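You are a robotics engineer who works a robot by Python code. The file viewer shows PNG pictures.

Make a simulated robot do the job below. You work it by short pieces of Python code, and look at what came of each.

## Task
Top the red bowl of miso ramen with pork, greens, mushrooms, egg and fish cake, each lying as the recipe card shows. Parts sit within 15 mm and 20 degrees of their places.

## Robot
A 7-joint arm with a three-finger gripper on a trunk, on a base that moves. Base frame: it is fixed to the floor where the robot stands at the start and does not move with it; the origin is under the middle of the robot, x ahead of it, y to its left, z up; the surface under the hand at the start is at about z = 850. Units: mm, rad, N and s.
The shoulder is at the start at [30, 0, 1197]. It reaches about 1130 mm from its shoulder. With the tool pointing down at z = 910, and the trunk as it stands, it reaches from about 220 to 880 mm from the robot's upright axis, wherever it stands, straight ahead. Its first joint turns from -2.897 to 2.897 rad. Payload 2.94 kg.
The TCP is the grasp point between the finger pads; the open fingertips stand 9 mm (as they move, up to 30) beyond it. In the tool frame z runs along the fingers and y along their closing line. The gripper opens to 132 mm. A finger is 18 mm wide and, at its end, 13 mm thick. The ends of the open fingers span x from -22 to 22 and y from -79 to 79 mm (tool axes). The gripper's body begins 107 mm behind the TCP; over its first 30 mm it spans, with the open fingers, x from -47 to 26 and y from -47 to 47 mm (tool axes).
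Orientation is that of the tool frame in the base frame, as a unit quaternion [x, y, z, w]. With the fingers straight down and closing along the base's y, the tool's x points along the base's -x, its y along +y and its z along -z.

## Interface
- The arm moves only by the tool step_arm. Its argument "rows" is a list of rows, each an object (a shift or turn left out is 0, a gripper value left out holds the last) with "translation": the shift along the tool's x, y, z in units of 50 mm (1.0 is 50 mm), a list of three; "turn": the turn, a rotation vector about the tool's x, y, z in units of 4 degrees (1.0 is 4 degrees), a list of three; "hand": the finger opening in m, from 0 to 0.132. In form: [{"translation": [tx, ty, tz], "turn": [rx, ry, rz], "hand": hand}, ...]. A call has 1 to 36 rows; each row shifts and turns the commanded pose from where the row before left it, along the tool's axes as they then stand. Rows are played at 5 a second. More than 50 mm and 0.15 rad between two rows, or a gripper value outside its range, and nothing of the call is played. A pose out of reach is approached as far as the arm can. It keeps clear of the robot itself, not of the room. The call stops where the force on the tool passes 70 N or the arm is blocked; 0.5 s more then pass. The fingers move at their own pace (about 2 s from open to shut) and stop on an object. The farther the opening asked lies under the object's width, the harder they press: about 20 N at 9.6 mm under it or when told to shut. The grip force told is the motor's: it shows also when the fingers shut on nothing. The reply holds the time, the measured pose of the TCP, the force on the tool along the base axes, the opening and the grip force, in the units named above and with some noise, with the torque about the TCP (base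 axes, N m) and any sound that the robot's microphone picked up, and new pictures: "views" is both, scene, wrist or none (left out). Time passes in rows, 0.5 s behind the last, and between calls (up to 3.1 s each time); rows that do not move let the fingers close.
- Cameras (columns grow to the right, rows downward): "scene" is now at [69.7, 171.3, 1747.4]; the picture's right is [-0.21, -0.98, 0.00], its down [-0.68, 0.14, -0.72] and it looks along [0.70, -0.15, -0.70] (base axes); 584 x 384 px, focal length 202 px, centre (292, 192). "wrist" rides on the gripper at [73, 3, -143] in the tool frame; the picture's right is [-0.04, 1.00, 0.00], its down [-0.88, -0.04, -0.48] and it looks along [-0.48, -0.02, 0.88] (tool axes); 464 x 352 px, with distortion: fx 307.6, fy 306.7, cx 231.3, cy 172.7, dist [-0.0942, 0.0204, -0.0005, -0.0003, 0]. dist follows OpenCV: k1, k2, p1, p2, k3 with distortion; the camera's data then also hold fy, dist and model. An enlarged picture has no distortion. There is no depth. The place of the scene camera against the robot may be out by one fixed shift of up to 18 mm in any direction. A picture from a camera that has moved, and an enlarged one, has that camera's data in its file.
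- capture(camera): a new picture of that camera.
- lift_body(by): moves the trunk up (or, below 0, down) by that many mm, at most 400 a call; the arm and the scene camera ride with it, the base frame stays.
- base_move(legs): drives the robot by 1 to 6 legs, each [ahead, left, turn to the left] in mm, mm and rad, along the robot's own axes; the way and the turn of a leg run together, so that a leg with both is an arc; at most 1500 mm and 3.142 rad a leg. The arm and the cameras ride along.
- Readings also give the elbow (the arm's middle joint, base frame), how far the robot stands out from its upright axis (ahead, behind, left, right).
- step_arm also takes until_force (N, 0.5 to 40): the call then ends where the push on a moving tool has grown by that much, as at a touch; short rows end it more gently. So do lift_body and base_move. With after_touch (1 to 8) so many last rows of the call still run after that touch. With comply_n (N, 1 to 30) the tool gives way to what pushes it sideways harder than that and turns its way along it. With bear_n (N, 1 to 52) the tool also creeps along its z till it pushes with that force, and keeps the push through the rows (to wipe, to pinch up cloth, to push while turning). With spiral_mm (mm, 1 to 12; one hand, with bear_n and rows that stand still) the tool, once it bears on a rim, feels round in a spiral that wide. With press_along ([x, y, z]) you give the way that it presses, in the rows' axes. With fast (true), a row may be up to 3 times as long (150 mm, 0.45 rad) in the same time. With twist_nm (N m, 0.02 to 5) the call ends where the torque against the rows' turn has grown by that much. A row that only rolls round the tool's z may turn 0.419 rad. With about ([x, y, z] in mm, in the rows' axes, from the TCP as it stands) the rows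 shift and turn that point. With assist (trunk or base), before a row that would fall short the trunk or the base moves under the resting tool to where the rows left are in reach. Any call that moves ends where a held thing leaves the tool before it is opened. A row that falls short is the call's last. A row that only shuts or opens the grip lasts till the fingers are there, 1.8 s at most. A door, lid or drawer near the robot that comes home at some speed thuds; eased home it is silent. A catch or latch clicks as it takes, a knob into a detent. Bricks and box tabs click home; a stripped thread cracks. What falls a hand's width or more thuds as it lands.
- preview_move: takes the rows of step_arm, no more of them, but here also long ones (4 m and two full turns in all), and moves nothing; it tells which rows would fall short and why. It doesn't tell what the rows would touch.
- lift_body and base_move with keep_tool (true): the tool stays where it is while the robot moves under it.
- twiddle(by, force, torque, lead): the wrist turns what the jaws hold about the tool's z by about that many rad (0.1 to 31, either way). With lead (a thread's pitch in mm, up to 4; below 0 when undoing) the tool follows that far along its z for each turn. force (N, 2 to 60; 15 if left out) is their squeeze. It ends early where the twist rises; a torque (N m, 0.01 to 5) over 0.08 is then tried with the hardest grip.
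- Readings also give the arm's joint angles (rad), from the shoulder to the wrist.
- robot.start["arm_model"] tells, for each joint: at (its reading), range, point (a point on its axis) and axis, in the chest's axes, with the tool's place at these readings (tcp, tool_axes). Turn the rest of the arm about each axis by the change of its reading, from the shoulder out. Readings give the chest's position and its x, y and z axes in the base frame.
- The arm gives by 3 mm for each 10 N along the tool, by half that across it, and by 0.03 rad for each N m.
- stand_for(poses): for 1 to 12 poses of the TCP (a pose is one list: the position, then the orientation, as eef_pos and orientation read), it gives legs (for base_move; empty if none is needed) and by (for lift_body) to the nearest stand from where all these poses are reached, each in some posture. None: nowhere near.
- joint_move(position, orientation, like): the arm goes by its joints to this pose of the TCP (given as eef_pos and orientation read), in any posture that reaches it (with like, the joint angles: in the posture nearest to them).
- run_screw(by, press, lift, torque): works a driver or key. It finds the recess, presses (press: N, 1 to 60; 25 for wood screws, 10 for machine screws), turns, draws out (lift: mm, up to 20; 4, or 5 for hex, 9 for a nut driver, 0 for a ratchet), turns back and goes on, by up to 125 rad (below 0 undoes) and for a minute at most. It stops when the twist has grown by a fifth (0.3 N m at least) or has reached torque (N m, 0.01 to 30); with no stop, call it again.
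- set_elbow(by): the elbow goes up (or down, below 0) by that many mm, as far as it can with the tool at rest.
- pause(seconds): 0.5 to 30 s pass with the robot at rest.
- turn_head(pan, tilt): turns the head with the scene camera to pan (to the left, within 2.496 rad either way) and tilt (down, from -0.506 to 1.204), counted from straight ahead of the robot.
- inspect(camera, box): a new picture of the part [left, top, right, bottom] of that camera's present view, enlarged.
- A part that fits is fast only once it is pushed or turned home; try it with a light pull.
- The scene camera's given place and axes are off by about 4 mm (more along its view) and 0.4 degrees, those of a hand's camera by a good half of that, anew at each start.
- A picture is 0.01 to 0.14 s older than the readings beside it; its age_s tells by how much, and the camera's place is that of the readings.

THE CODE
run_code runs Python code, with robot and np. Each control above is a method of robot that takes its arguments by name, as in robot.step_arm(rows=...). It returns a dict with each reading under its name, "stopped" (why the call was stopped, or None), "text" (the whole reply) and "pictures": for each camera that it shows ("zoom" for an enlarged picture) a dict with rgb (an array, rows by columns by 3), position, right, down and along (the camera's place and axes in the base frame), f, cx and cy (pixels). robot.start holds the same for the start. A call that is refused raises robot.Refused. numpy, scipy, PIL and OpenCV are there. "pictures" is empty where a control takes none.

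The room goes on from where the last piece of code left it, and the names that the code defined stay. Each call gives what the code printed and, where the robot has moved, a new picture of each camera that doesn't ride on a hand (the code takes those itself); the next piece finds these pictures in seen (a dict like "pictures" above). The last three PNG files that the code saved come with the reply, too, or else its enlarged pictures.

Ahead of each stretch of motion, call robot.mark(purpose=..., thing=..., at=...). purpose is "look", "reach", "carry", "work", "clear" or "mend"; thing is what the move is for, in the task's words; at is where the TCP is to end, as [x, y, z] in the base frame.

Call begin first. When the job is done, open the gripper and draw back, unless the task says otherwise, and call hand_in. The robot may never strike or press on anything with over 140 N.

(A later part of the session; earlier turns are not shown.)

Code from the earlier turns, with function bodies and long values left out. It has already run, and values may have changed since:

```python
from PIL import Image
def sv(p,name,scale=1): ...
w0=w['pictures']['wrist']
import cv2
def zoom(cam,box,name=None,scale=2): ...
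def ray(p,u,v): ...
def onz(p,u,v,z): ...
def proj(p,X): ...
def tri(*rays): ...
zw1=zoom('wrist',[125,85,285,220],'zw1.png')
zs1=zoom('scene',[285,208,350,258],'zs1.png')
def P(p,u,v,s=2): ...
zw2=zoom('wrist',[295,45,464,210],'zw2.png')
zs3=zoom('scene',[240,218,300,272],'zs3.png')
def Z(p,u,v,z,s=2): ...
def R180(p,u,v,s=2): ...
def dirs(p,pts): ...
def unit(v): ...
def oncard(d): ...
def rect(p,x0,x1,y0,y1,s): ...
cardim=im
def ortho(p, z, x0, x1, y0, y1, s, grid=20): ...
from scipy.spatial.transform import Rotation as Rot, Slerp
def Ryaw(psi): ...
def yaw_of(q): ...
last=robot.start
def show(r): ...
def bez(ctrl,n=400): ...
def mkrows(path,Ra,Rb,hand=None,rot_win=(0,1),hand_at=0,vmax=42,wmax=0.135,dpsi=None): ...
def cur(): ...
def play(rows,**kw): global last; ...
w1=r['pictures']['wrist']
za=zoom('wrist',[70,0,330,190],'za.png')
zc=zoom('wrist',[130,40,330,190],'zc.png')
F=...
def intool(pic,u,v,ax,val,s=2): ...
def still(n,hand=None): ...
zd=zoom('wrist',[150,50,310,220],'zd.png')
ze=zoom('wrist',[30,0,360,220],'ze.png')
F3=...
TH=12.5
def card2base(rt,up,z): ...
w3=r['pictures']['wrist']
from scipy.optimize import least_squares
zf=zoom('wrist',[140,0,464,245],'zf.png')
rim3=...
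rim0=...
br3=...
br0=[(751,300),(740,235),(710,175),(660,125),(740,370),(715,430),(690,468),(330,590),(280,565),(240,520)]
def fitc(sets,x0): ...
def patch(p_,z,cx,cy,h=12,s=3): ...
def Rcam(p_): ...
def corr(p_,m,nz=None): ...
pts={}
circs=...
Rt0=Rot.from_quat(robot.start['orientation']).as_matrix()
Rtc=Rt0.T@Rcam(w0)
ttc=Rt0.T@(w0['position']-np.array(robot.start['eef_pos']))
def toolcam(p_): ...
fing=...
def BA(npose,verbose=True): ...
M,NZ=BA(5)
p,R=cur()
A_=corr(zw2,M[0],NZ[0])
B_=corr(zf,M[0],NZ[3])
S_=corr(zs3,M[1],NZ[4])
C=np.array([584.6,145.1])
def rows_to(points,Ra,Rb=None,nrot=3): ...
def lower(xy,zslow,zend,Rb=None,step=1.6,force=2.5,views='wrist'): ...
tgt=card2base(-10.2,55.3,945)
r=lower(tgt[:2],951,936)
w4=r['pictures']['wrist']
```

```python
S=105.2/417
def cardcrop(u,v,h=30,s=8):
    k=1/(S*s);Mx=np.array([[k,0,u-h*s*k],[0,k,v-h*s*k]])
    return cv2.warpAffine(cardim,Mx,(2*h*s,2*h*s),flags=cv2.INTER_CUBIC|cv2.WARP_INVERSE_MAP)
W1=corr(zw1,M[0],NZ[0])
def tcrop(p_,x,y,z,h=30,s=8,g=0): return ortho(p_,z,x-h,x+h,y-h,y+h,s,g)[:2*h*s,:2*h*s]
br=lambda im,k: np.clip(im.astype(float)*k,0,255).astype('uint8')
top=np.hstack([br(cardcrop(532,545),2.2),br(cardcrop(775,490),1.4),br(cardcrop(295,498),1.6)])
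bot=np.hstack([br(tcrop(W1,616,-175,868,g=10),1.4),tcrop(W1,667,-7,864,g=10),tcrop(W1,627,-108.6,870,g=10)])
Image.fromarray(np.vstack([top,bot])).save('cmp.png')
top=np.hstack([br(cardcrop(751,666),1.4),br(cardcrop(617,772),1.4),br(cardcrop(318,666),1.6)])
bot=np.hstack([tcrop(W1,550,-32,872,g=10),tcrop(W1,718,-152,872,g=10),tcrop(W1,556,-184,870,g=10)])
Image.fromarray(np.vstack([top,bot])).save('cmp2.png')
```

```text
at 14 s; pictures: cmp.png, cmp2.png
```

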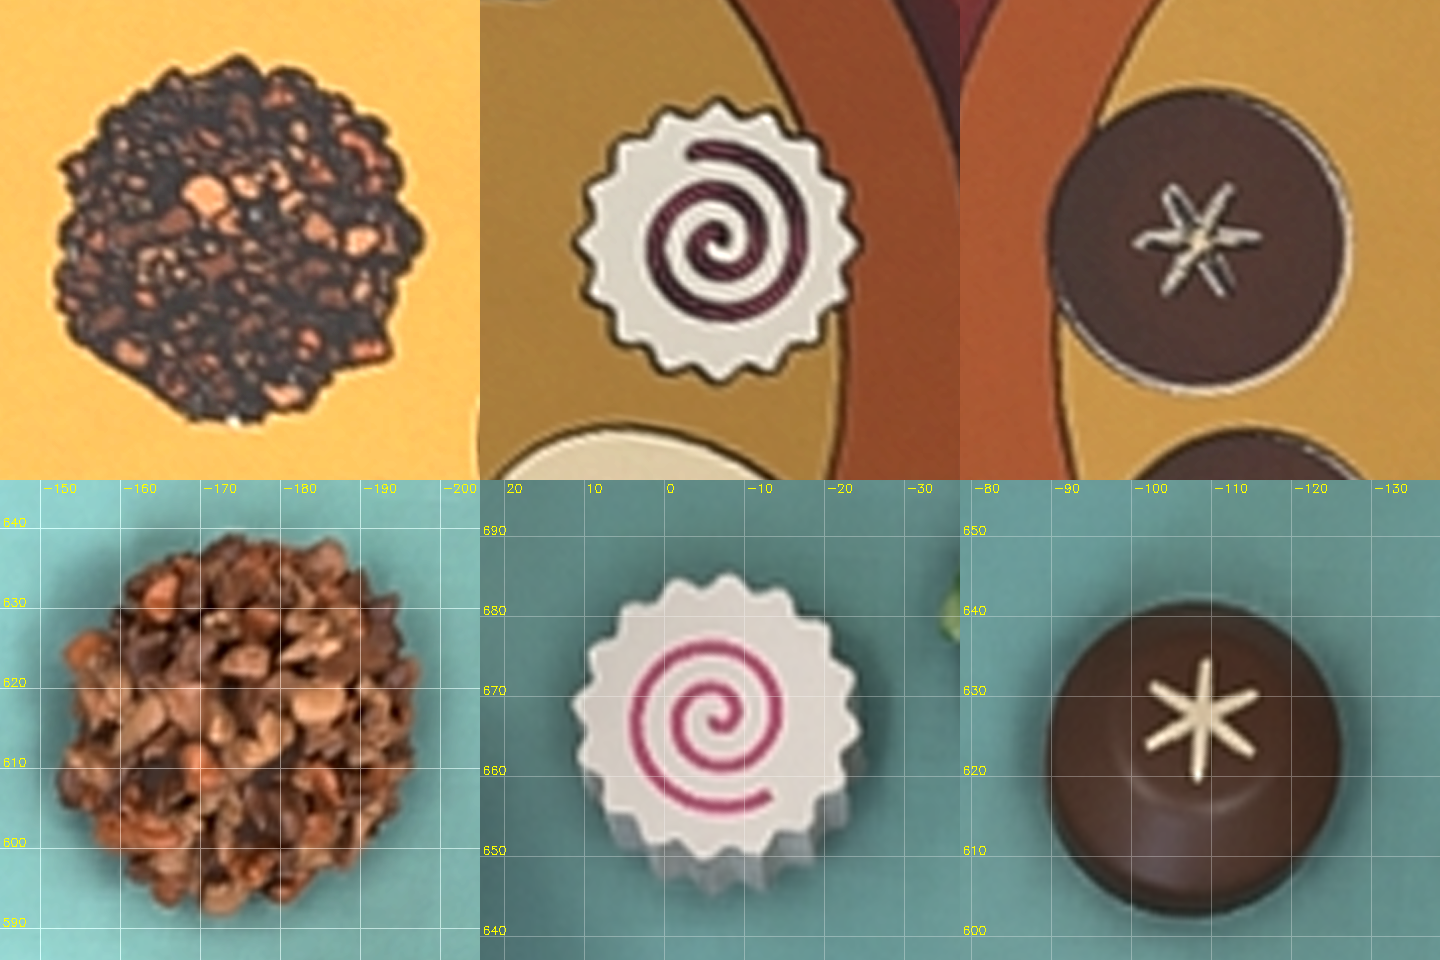

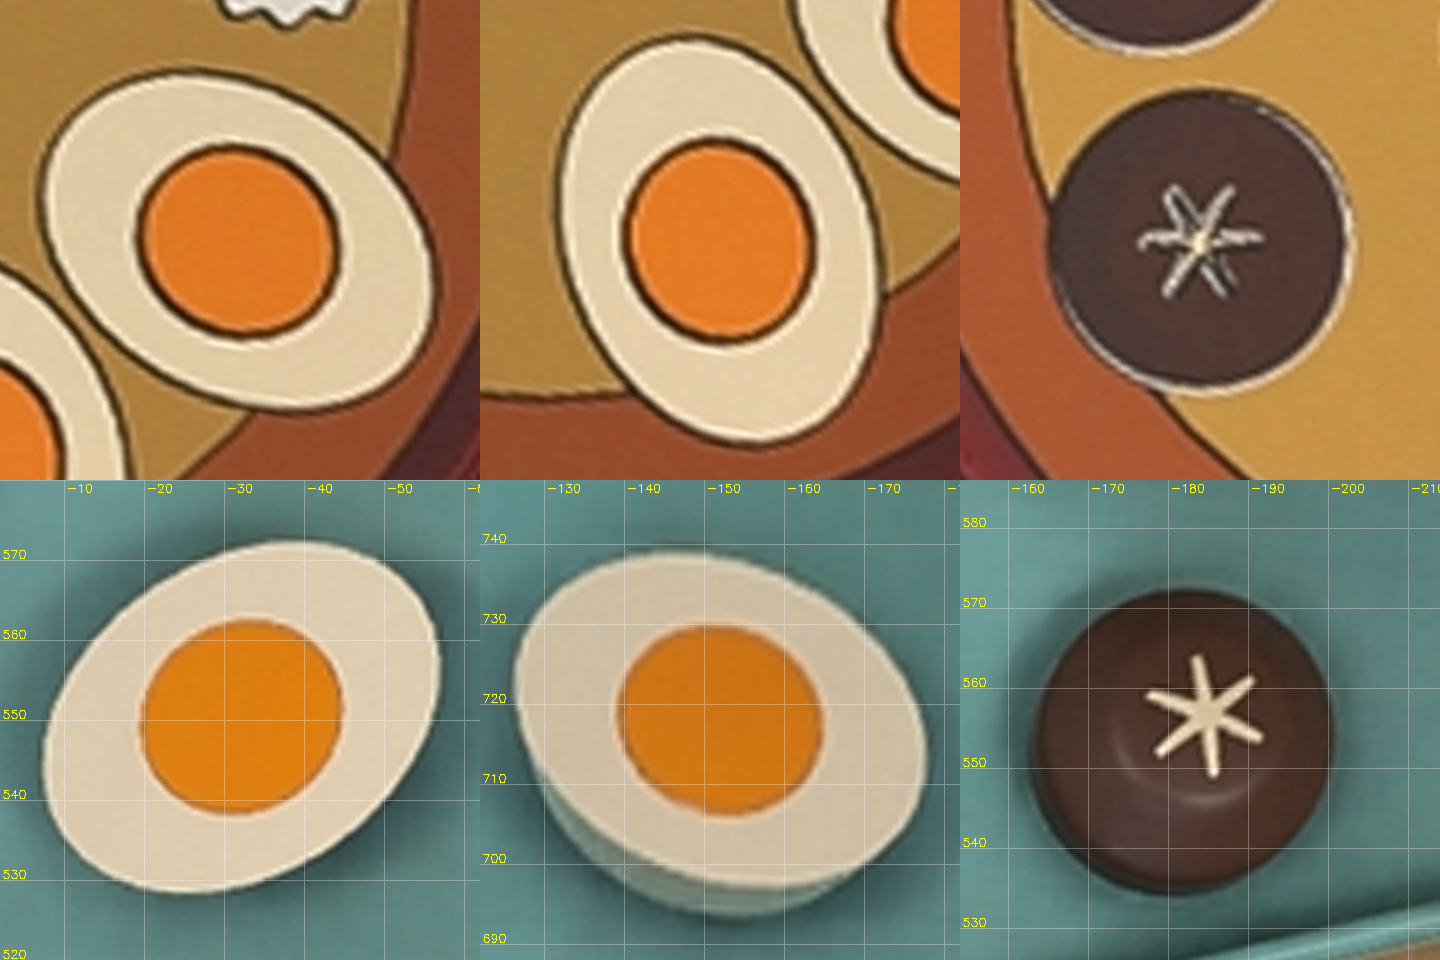

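```python
def arc(p,q,top,up=1.0):
    # vertical take-off and landing, apex near top
    p=np.array(p,float);q=np.array(q,float)
    lo,hi=max(p[2],q[2]),top+200
    for _ in range(30):
        h=(lo+hi)/2
        path=bez([p,np.r_[p[:2],h],np.r_[p[:2],h],np.r_[q[:2],h],np.r_[q[:2],h],q])
        if path[:,2].max()>top: hi=h
        else: lo=h
    return path
def rimclear(path,below=36,rad=45):
    d=np.abs(np.linalg.norm(path[:,:2]-C,axis=1)-103)
    m=(d<rad)&(np.linalg.norm(path[:,:2]-path[0,:2],axis=1)>6)&(np.linalg.norm(path[:,:2]-path[-1,:2],axis=1)>6)
    return (path[m,2]-below-928).min() if m.any() else 99
def go(tgt,psi,top,hand=None,hand_at=0.3,win=(0.13,0.92),pre=[],views='wrist',dry=False):
    p,R=cur();path=arc(p,tgt,top)
    psi0=yaw_of(last['orientation']); psi0+=360*round((go.psi-psi0)/360)
    rows=pre+mkrows(path,R,Ryaw(psi),hand=hand,hand_at=hand_at,rot_win=win,dpsi=psi-psi0,vmax=45,wmax=0.142)
    pv=robot.preview_move(rows=rows)['text'];print(len(rows),'rim clearance %.0f'%rimclear(path),pv)
    if dry or 'every row is in reach' not in pv: return None
    go.psi=psi
    return play(rows,views=views)
go.psi=102.5
p,R=cur()
robot.mark(purpose='clear',thing='greens',at=p.tolist())
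play(still(1,43))
tgt=np.array([617.5,-176,930.])
robot.mark(purpose='reach',thing='pork',at=tgt.tolist())
r=go(tgt,-25,1010,hand=58)
w5=r['pictures']['wrist']; sv(w5,'w1.png',2)
zb=zoom('scene',[240,210,300,272],'zb.png',2)
zp=zoom('wrist',[130,60,330,210],'zp.png')
```

```text
t 14.3 pos [635.7, 166.8, 943.2] yaw 102.3 z [ 0.003  0.003 -1.   ] F [0.2, 0.0, -0.2] w 42.2 gf 0.0 stop None
20 rim clearance 38 every row is in reach
t 19.4 pos [617.8, -175.3, 928.1] yaw -24.8 z [-0.003  0.003 -1.   ] F [0.9, 0.0, 0.3] w 57.7 gf 0.1 stop None
at 19 s; pictures: scene, w1.png, zb.png, zp.png
```

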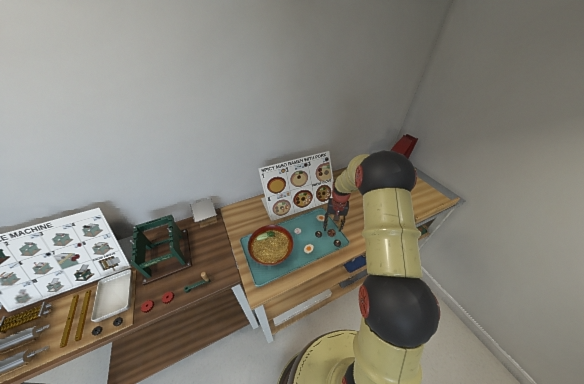

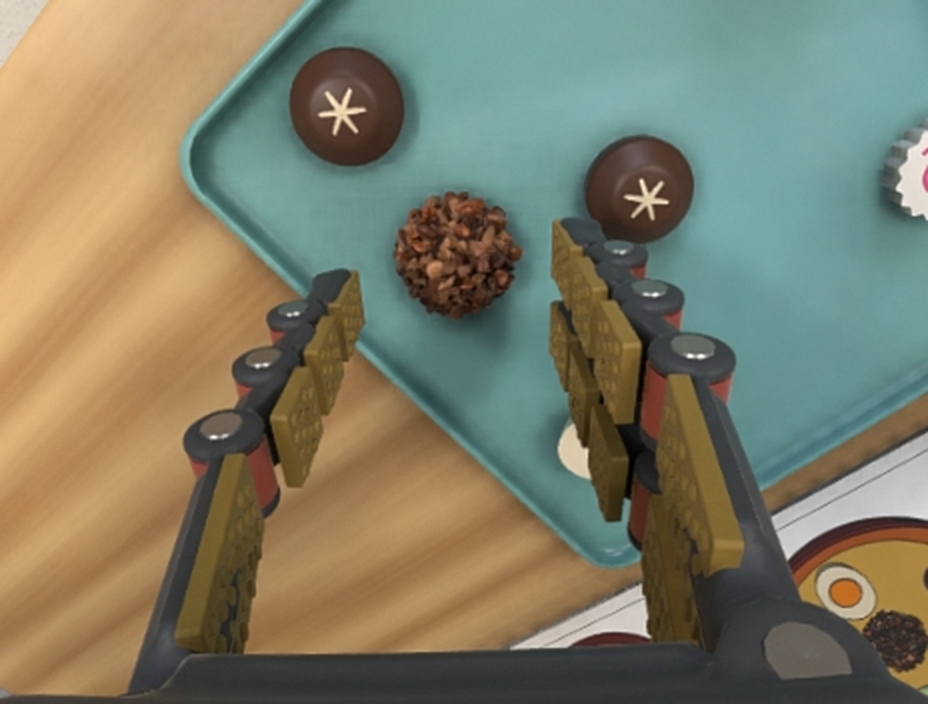

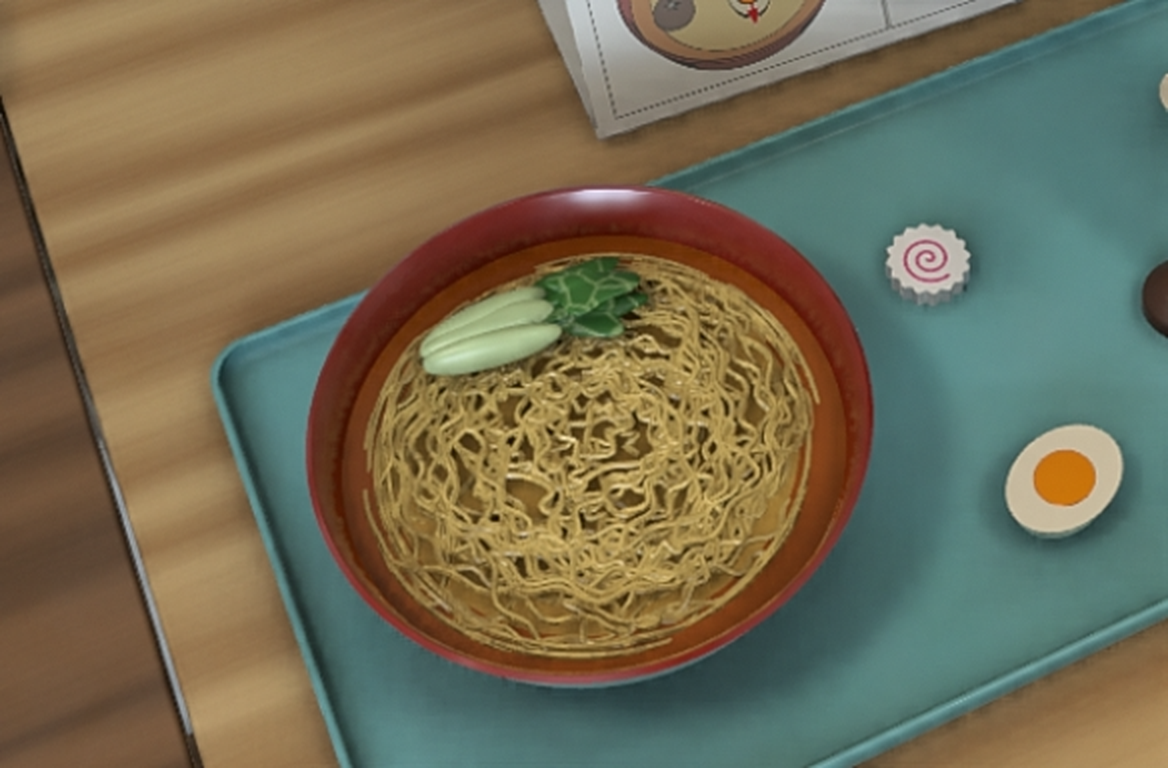

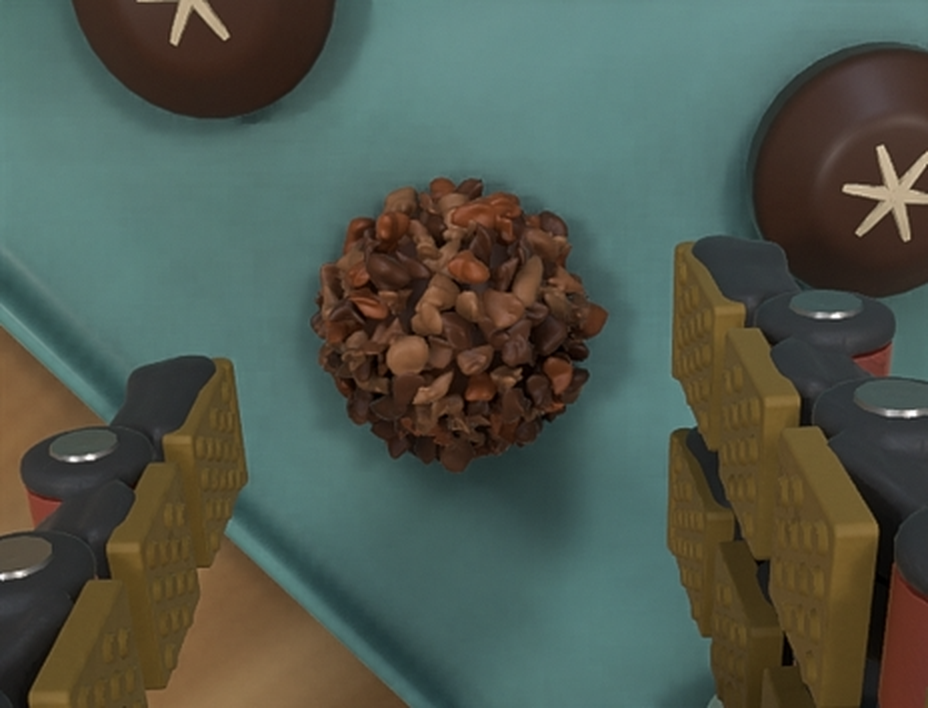

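```python
zk=zoom('scene',[290,145,340,200],'zk.png',1.5)
def W(p_): return corr(p_,M[0])
print('chunk',tri(P(W1,235,347),P(W(zp),407,354)), 'orange',tri(P(W1,328,363),P(W(zp),594,320)))
print('m1',tri(P(W1,201,159),P(W(w5),342,111)),'m2',tri(P(W1,475,365),P(W(w5),646,199),P(W(ze),203,70)))
Image.fromarray(np.hstack([br(tcrop(W(zp),618,-176,862,g=10),1.5),br(tcrop(W(w1),618,-176,862,g=10),1.5),br(tcrop(W1,618,-176,862,g=10),1.4)])).save('cmp.png')
Image.fromarray(ortho(W(w5),860,510,680,-250,-70,5,10)).save('o1.png')
```

```text
chunk (array([ 613.8758196 , -181.33311909,  878.59139019]), [np.float64(0.16151313404433498), np.float64(0.16151313404444473)]) orange (array([ 624.72344036, -155.16585871,  869.75263081]), [np.float64(0.2547345434007573), np.float64(0.25473454340057705)])
m1 (array([ 556.3661674 , -184.1791705 ,  870.32034581]), [np.float64(0.19794884873547555), np.float64(0.19794884873548854)]) m2 (array([ 627.09181472, -108.31415042,  869.82108396]), [np.float64(0.47836265899462627), np.float64(0.23318151587757352), np.float64(0.2665172482783617)])
at 19 s; pictures: zk.png, cmp.png, o1.png
```

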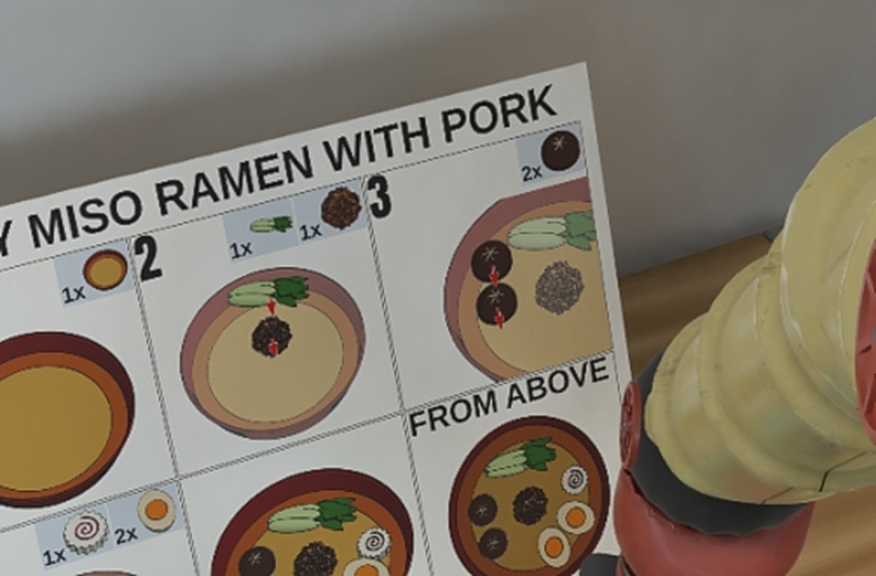

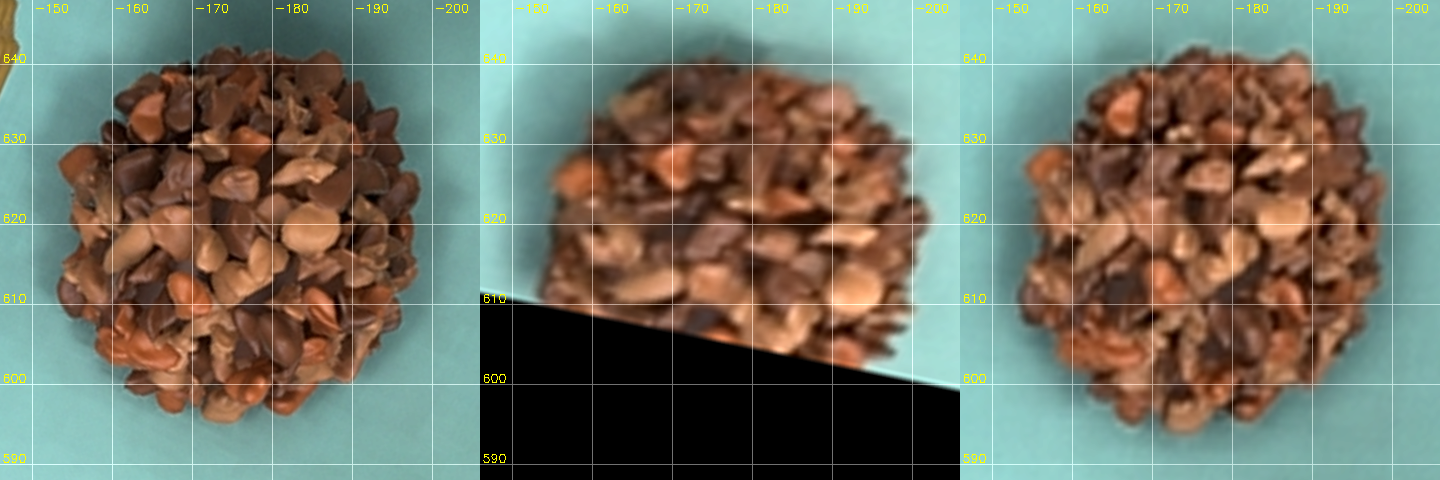

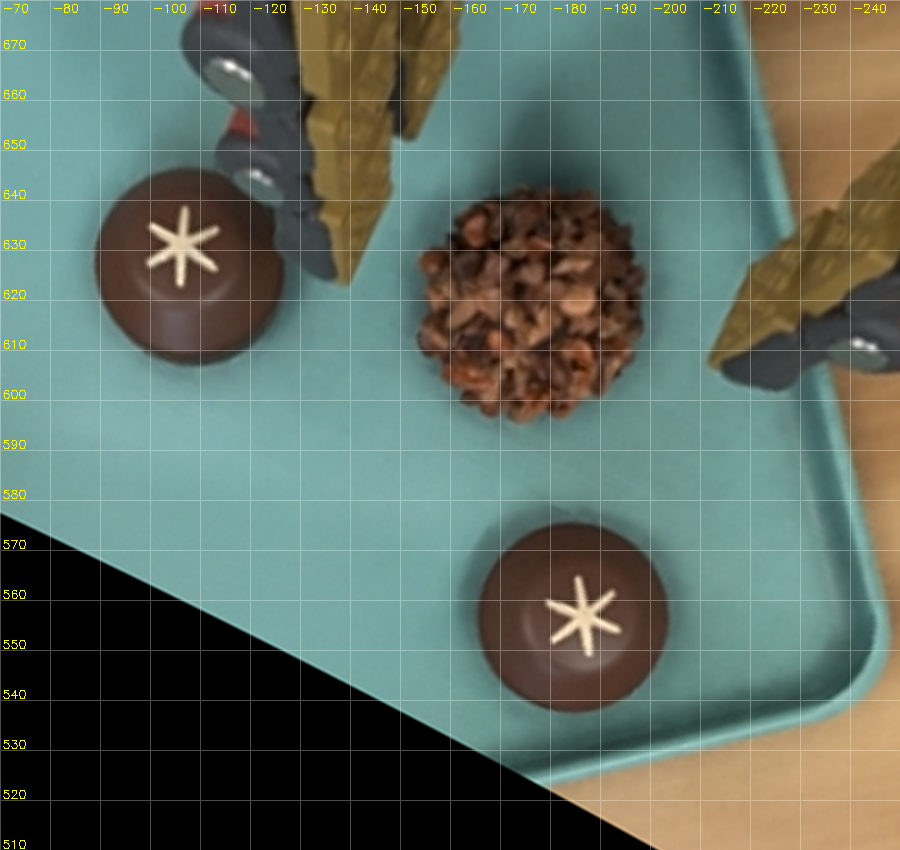

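```python
def grab(tgt,psi,hand,thing):
    p,R=cur();tgt=np.array(tgt,float)
    rows=mkrows(bez([p,np.r_[tgt[:2],p[2]-8],tgt]),R,Ryaw(psi),vmax=20,rot_win=(0,0.6))+still(1)+still(1,hand)
    robot.mark(purpose='reach',thing=thing,at=tgt.tolist());go.psi=psi
    return play(rows,views='wrist')
r=grab([617.7,-175.7,886.5],-25,37,'pork')
w6=r['pictures']['wrist']
zp=zoom('wrist',[130,60,330,210],'zp.png')
```

```text
t 21.9 pos [618.9, -176.2, 887.6] yaw -25.4 z [ 0.002  0.002 -1.   ] F [0.4, -0.5, 1.6] w 44.9 gf 12.2 stop None
at 22 s; pictures: scene, zp.png
```

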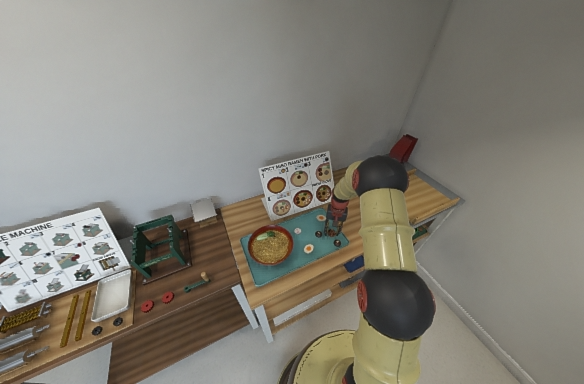

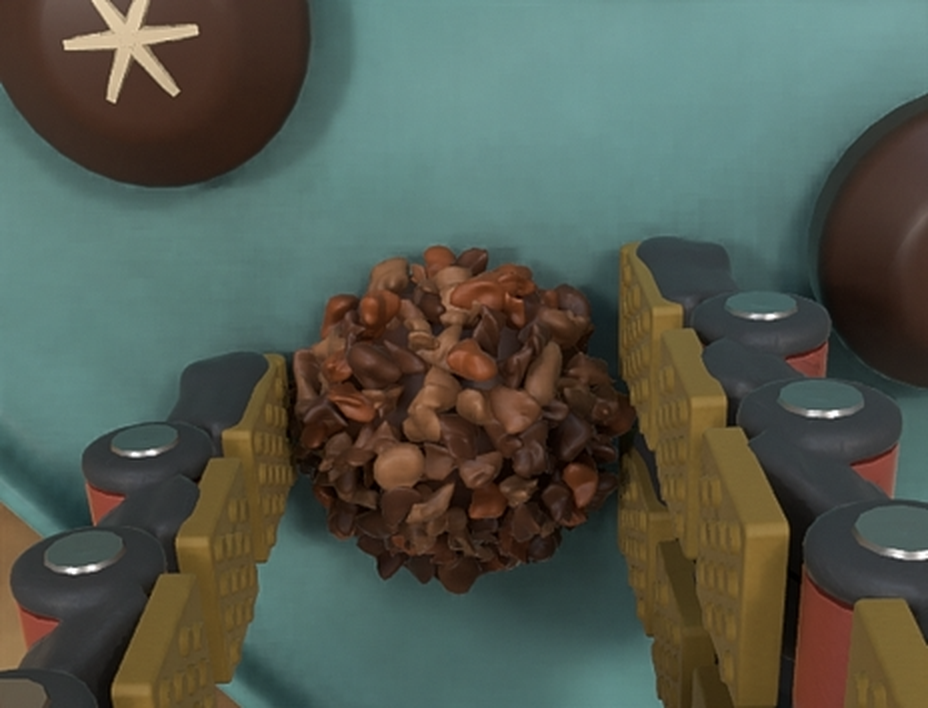

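```python
tgt=card2base(0.5,0.5,968)
robot.mark(purpose='carry',thing='pork',at=tgt.tolist())
r=go(tgt,152.5,1003,win=(0.09,0.95))
w7=r['pictures']['wrist']; sv(w7,'w1.png',2)
zb=zoom('scene',[240,210,300,272],'zb.png',1.5)
TG={'pork':(0.3,0,22.5,22.5,0),'Ma':(-59.4,11.9,18.6,18.6,0),'Mb':(-53.6,-30.5,18.6,18.6,0),'fish':(61.7,13.9,17.7,17.7,0),'A':(55.6,-30.5,26,19,-30),'B':(21.8,-57.3,26,19,-70),'greens':(-3.6,56,46,14,0)}
def bowlview(p_,z,s=4,h=120,zr=None):
    us=np.arange(-h,h,1/s);vs=np.arange(h,-h,-1/s);t=np.radians(TH)
    U,V=np.meshgrid(us,vs);G=np.stack([C[0]+V*np.cos(t)+U*np.sin(t),C[1]+V*np.sin(t)-U*np.cos(t),np.full(U.shape,z*1.)],-1)
    uv=proj(p_,G.reshape(-1,3)).reshape(*U.shape,2).astype('float32')
    im=cv2.remap(p_['rgb'].astype('uint8'),uv[...,0],uv[...,1],cv2.INTER_CUBIC).copy()
    for k,(u,v,a_,b_,an) in TG.items():
        c=(int(round((u+h)*s)),int(round((h-v)*s)));cv2.ellipse(im,c,(int(a_*s),int(b_*s)),-an,0,360,(0,255,255),1,cv2.LINE_AA);cv2.drawMarker(im,c,(0,255,255),0,8)
    o=np.array(p_['position'])
    for zz,rr in ((927.8,105.2),(906.9,95.5)):
        k=(z-o[2])/(zz-o[2]);c=base2card(o[:2]+(C-o[:2])*k)
        cv2.circle(im,(int(round((c[0]+h)*s)),int(round((h-c[1])*s))),int(round(rr*k*s)),(255,255,255),1,cv2.LINE_AA)
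    return im
def base2card(X):
    t=np.radians(TH);d=np.array(X[:2])-C;return np.array([d[0]*np.sin(t)-d[1]*np.cos(t),d[0]*np.cos(t)+d[1]*np.sin(t)])
Image.fromarray(bowlview(W(w7),918)).save('bv.png')
```

```text
25 rim clearance 37 every row is in reach
t 27.5 pos [584.5, 146.2, 965.2] yaw 152.3 z [ 0.001 -0.004 -1.   ] F [0.2, 0.9, -0.1] w 44.9 gf 12.2 stop None
at 28 s; pictures: scene, w1.png, zb.png, bv.png
```

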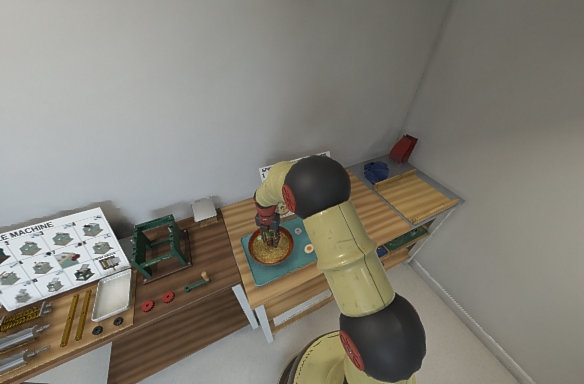

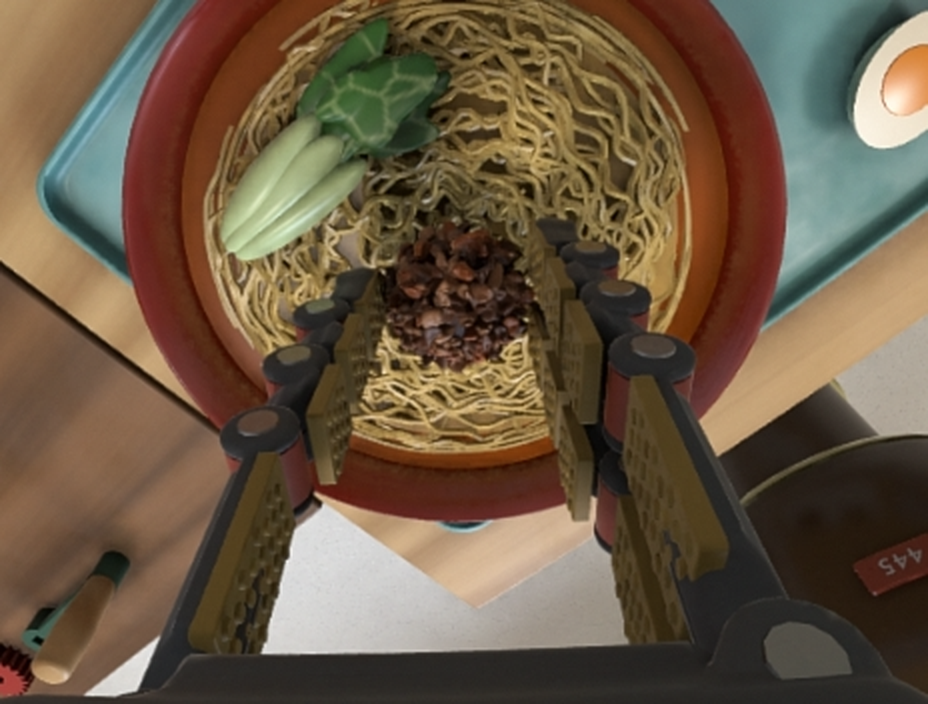

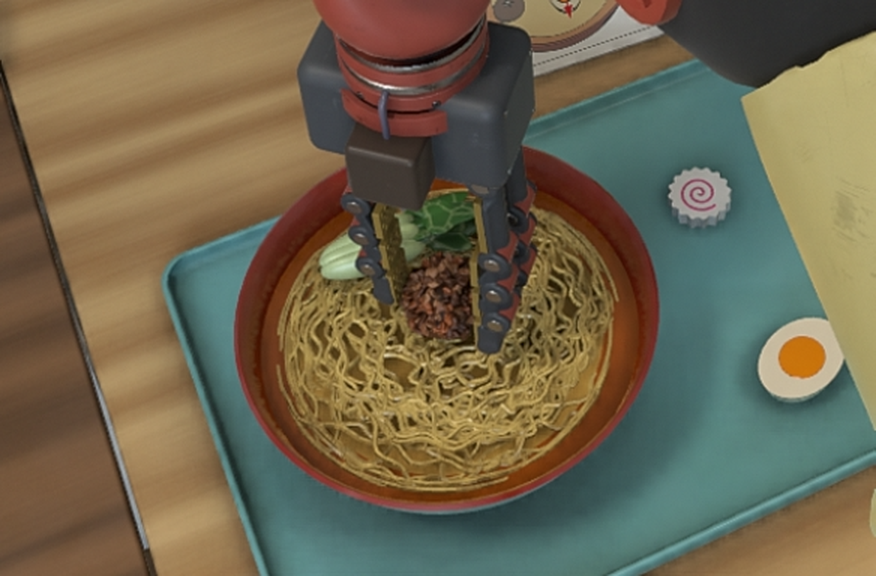

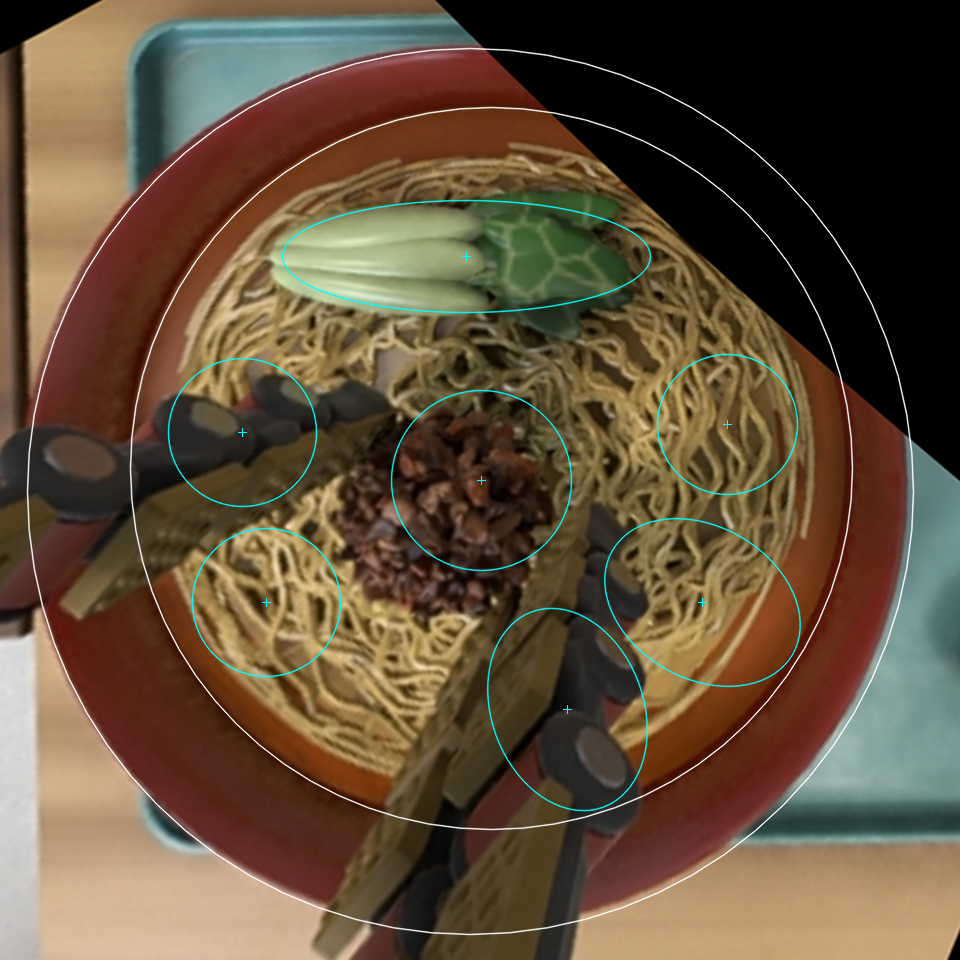

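```python
C=np.array([584.5,145.6])
tgt=card2base(-0.3,-0.6,942)
robot.mark(purpose='carry',thing='pork',at=tgt.tolist())
r=lower(tgt[:2],949,935)
w8=r['pictures']['wrist']; Image.fromarray(bowlview(W(w8),918)).save('bv.png')
```

```text
t 30.0 pos [583.4, 145.9, 944.7] yaw 152.8 z [ 0.001 -0.004 -1.   ] F [0.2, 0.6, -1.2] w 44.9 gf 12.1 stop stopped in row 10: the force on the tool changed by as much as was asked; the commanded pose now lies on the row's line, as far along as the tool got
at 30 s; pictures: scene, bv.png
```

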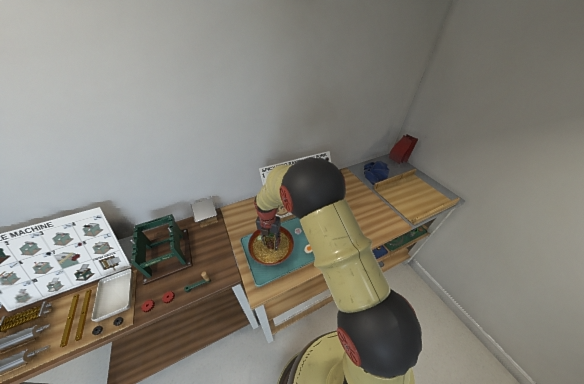

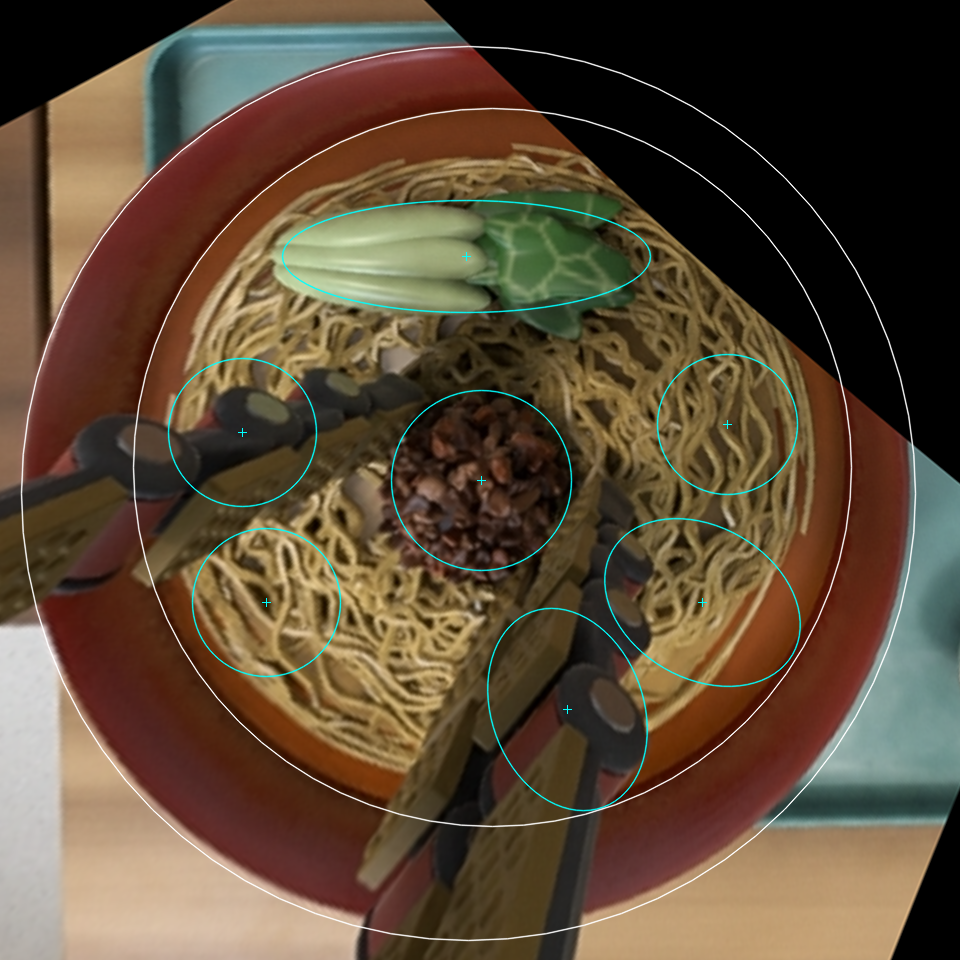

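```python
p,R=cur()
robot.mark(purpose='clear',thing='pork',at=p.tolist())
play(still(1,54))
tgt=np.array([627,-108.4,925.])
robot.mark(purpose='reach',thing='mushroom',at=tgt.tolist())
r=go(tgt,131,1000)
w9=r['pictures']['wrist']
zb=zoom('scene',[240,210,300,272],'zb.png',1.5)
zp=zoom('wrist',[130,60,330,210],'zp.png')
Image.fromarray(tcrop(W(zp),627,-108.4,870,g=10)).save('cmp.png')
```

```text
t 31.4 pos [584.2, 144.2, 944.0] yaw 152.8 z [-0.001 -0.004 -1.   ] F [0.1, -0.2, -0.2] w 53.8 gf 0.0 stop None
10 rim clearance 33 every row is in reach
t 34.5 pos [626.0, -106.2, 926.5] yaw 131.1 z [ 0.001 -0.003 -1.   ] F [0.4, -0.2, -0.1] w 53.8 gf 0.1 stop None
at 35 s; pictures: scene, zb.png, zp.png, cmp.png
```

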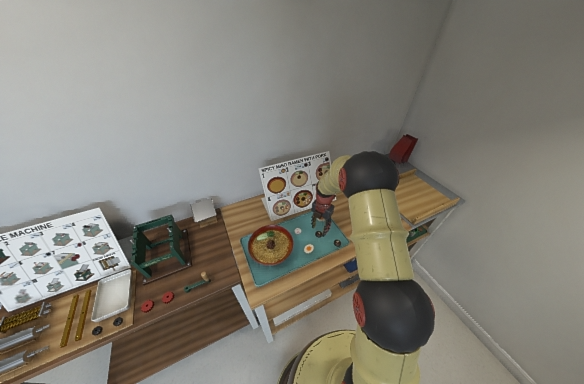

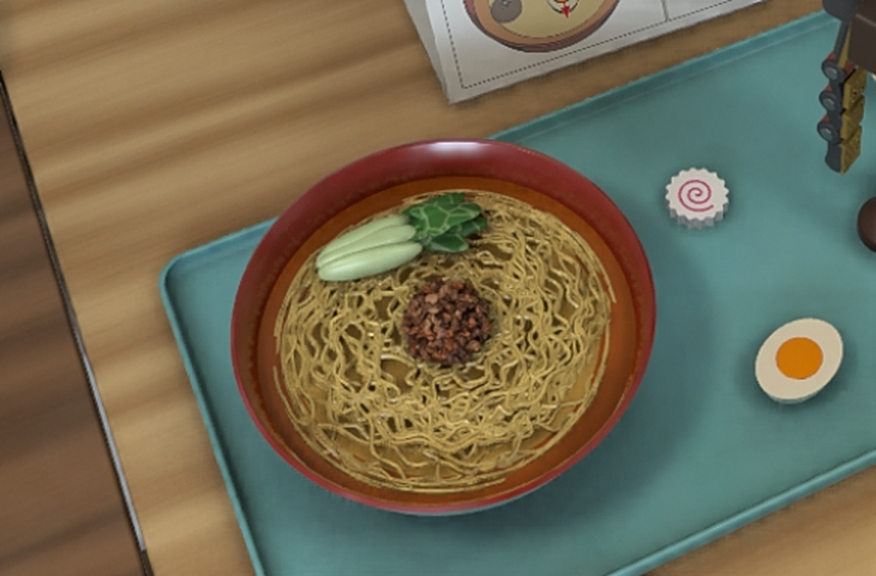

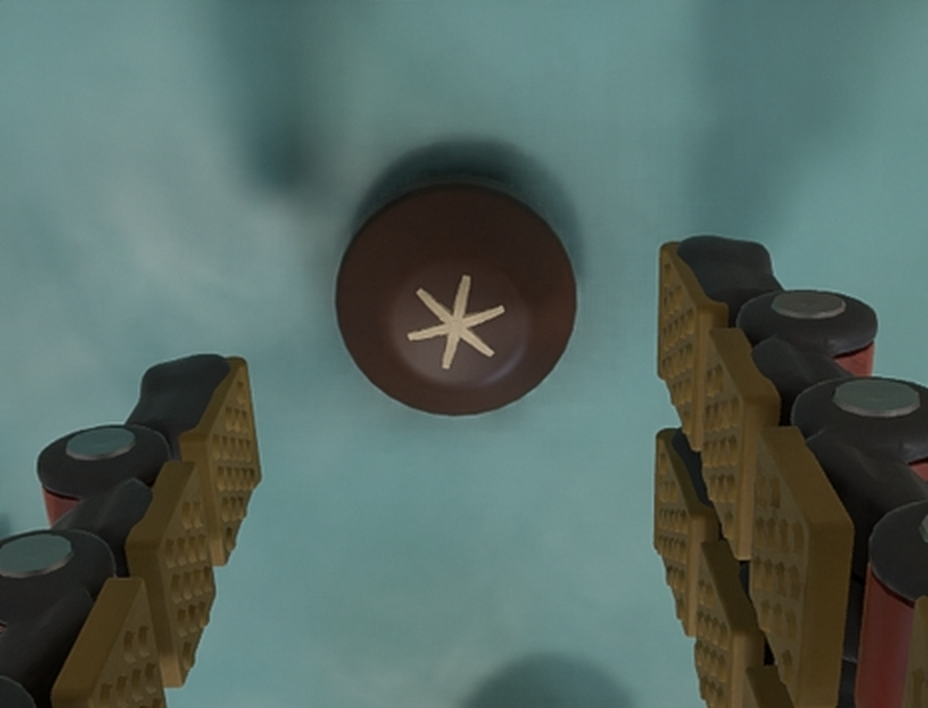

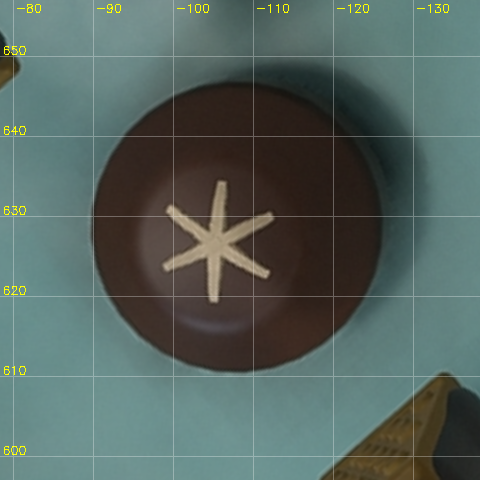

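```python
r=grab([626.7,-106,885],131,30,'mushroom')
zp=zoom('wrist',[130,60,330,210],'zp.png')
p,R=cur()
```

```text
t 36.6 pos [626.2, -107.8, 884.2] yaw 131.0 z [-0.002  0.001 -1.   ] F [-1.3, -1.2, 2.5] w 37.6 gf 13.5 stop None
at 37 s; pictures: scene, zp.png
```

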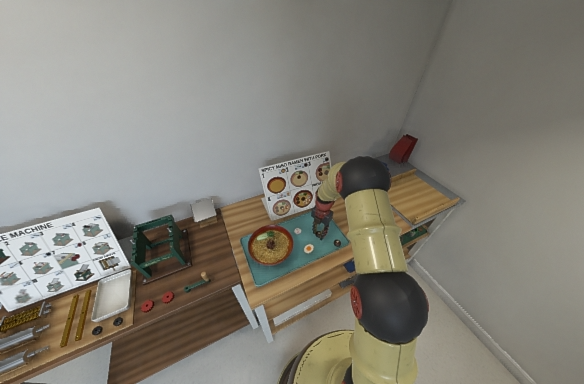

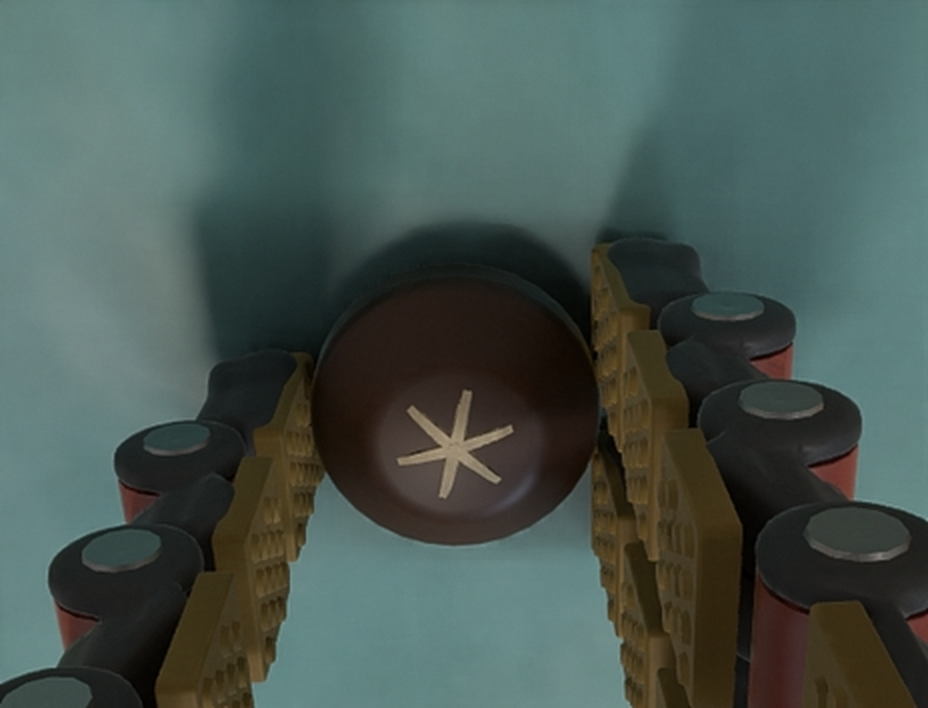

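```python
def held(pic,u,v,zt):
    o,d=P(W(toolcam(pic)),u,v);return o+d*(zt-o[2])/d[2]
off=held(zp,456,446,14.5);print(off)
def tcp_for(uv,psi,off,z): 
    t=card2base(*uv,z);t[:2]-=Ryaw(psi).apply([off[0],off[1],0])[:2];return t
tgt=tcp_for((-59,12.3),117.5,off,969)
robot.mark(purpose='carry',thing='mushroom',at=tgt.tolist())
r=go(tgt,117.5,1000)
w10=r['pictures']['wrist']; Image.fromarray(bowlview(W(w10),918)).save('bv.png')
zb=zoom('scene',[240,210,300,272],'zb.png',1.5)
print(base2card(last['eef_pos']),base2card(tgt))
```

```text
[ 1.52135313  0.45229735 14.5       ]
11 rim clearance 31 every row is in reach
t 39.3 pos [583.6, 209.6, 971.0] yaw 117.6 z [ 0.007  0.    -1.   ] F [0.0, 0.0, -0.2] w 37.6 gf 12.5 stop None
[-62.67774011  12.97346889] [-60.58657745  12.34313053]
at 39 s; pictures: scene, bv.png, zb.png
```

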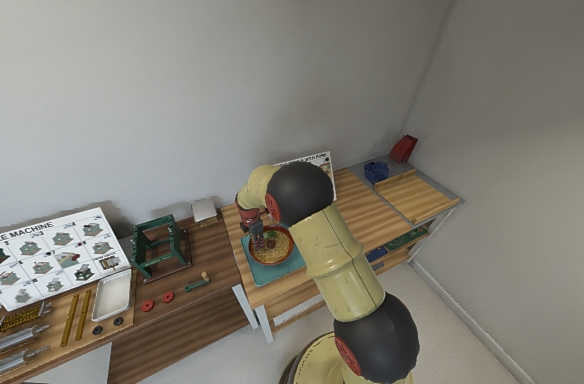

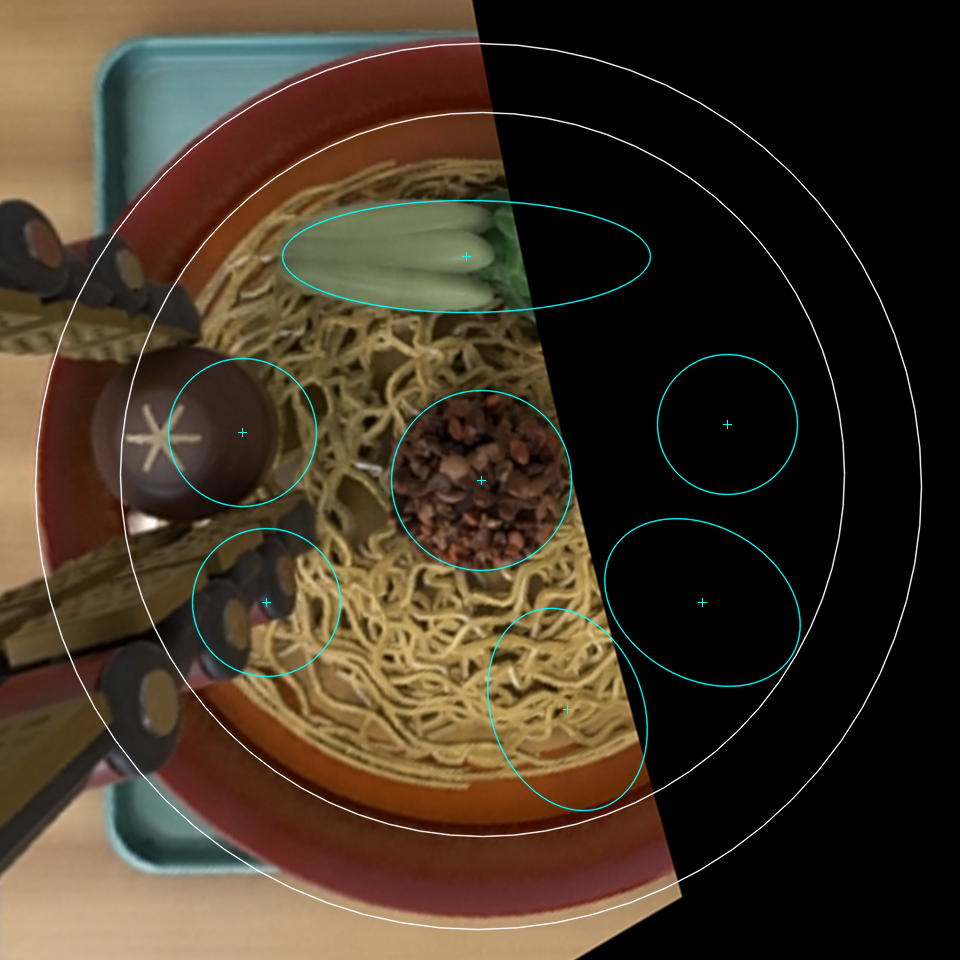

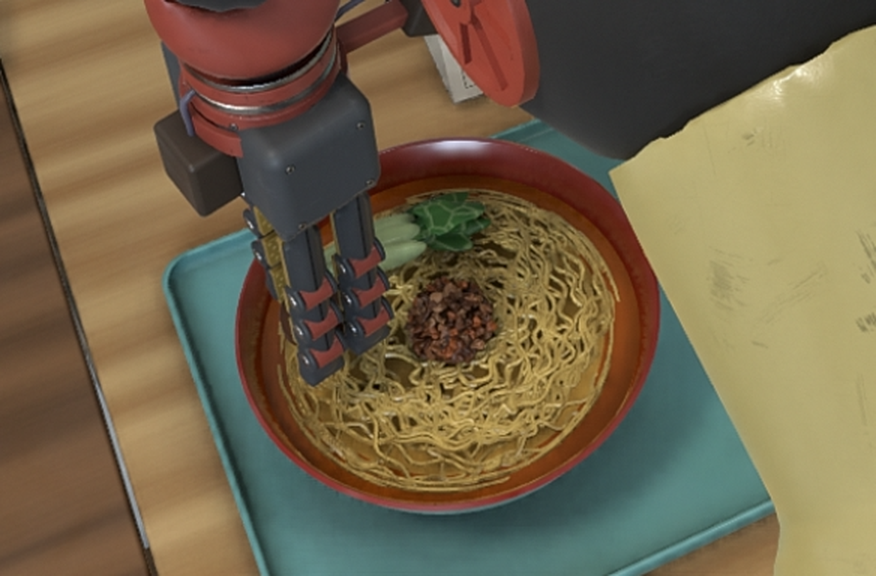

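```python
tgt=card2base(-60,13.2,940)
robot.mark(purpose='carry',thing='mushroom',at=tgt.tolist())
r=lower(tgt[:2],947,933)
w11=r['pictures']['wrist']; Image.fromarray(bowlview(W(w11),918)).save('bv.png')
```

```text
t 41.7 pos [585.2, 207.6, 941.1] yaw 117.6 z [ 0.002 -0.001 -1.   ] F [0.0, 1.2, -0.2] w 37.6 gf 13.0 stop stopped in row 10: the force on the tool changed by as much as was asked; the commanded pose now lies on the row's line, as far along as the tool got
at 42 s; pictures: scene, bv.png
```

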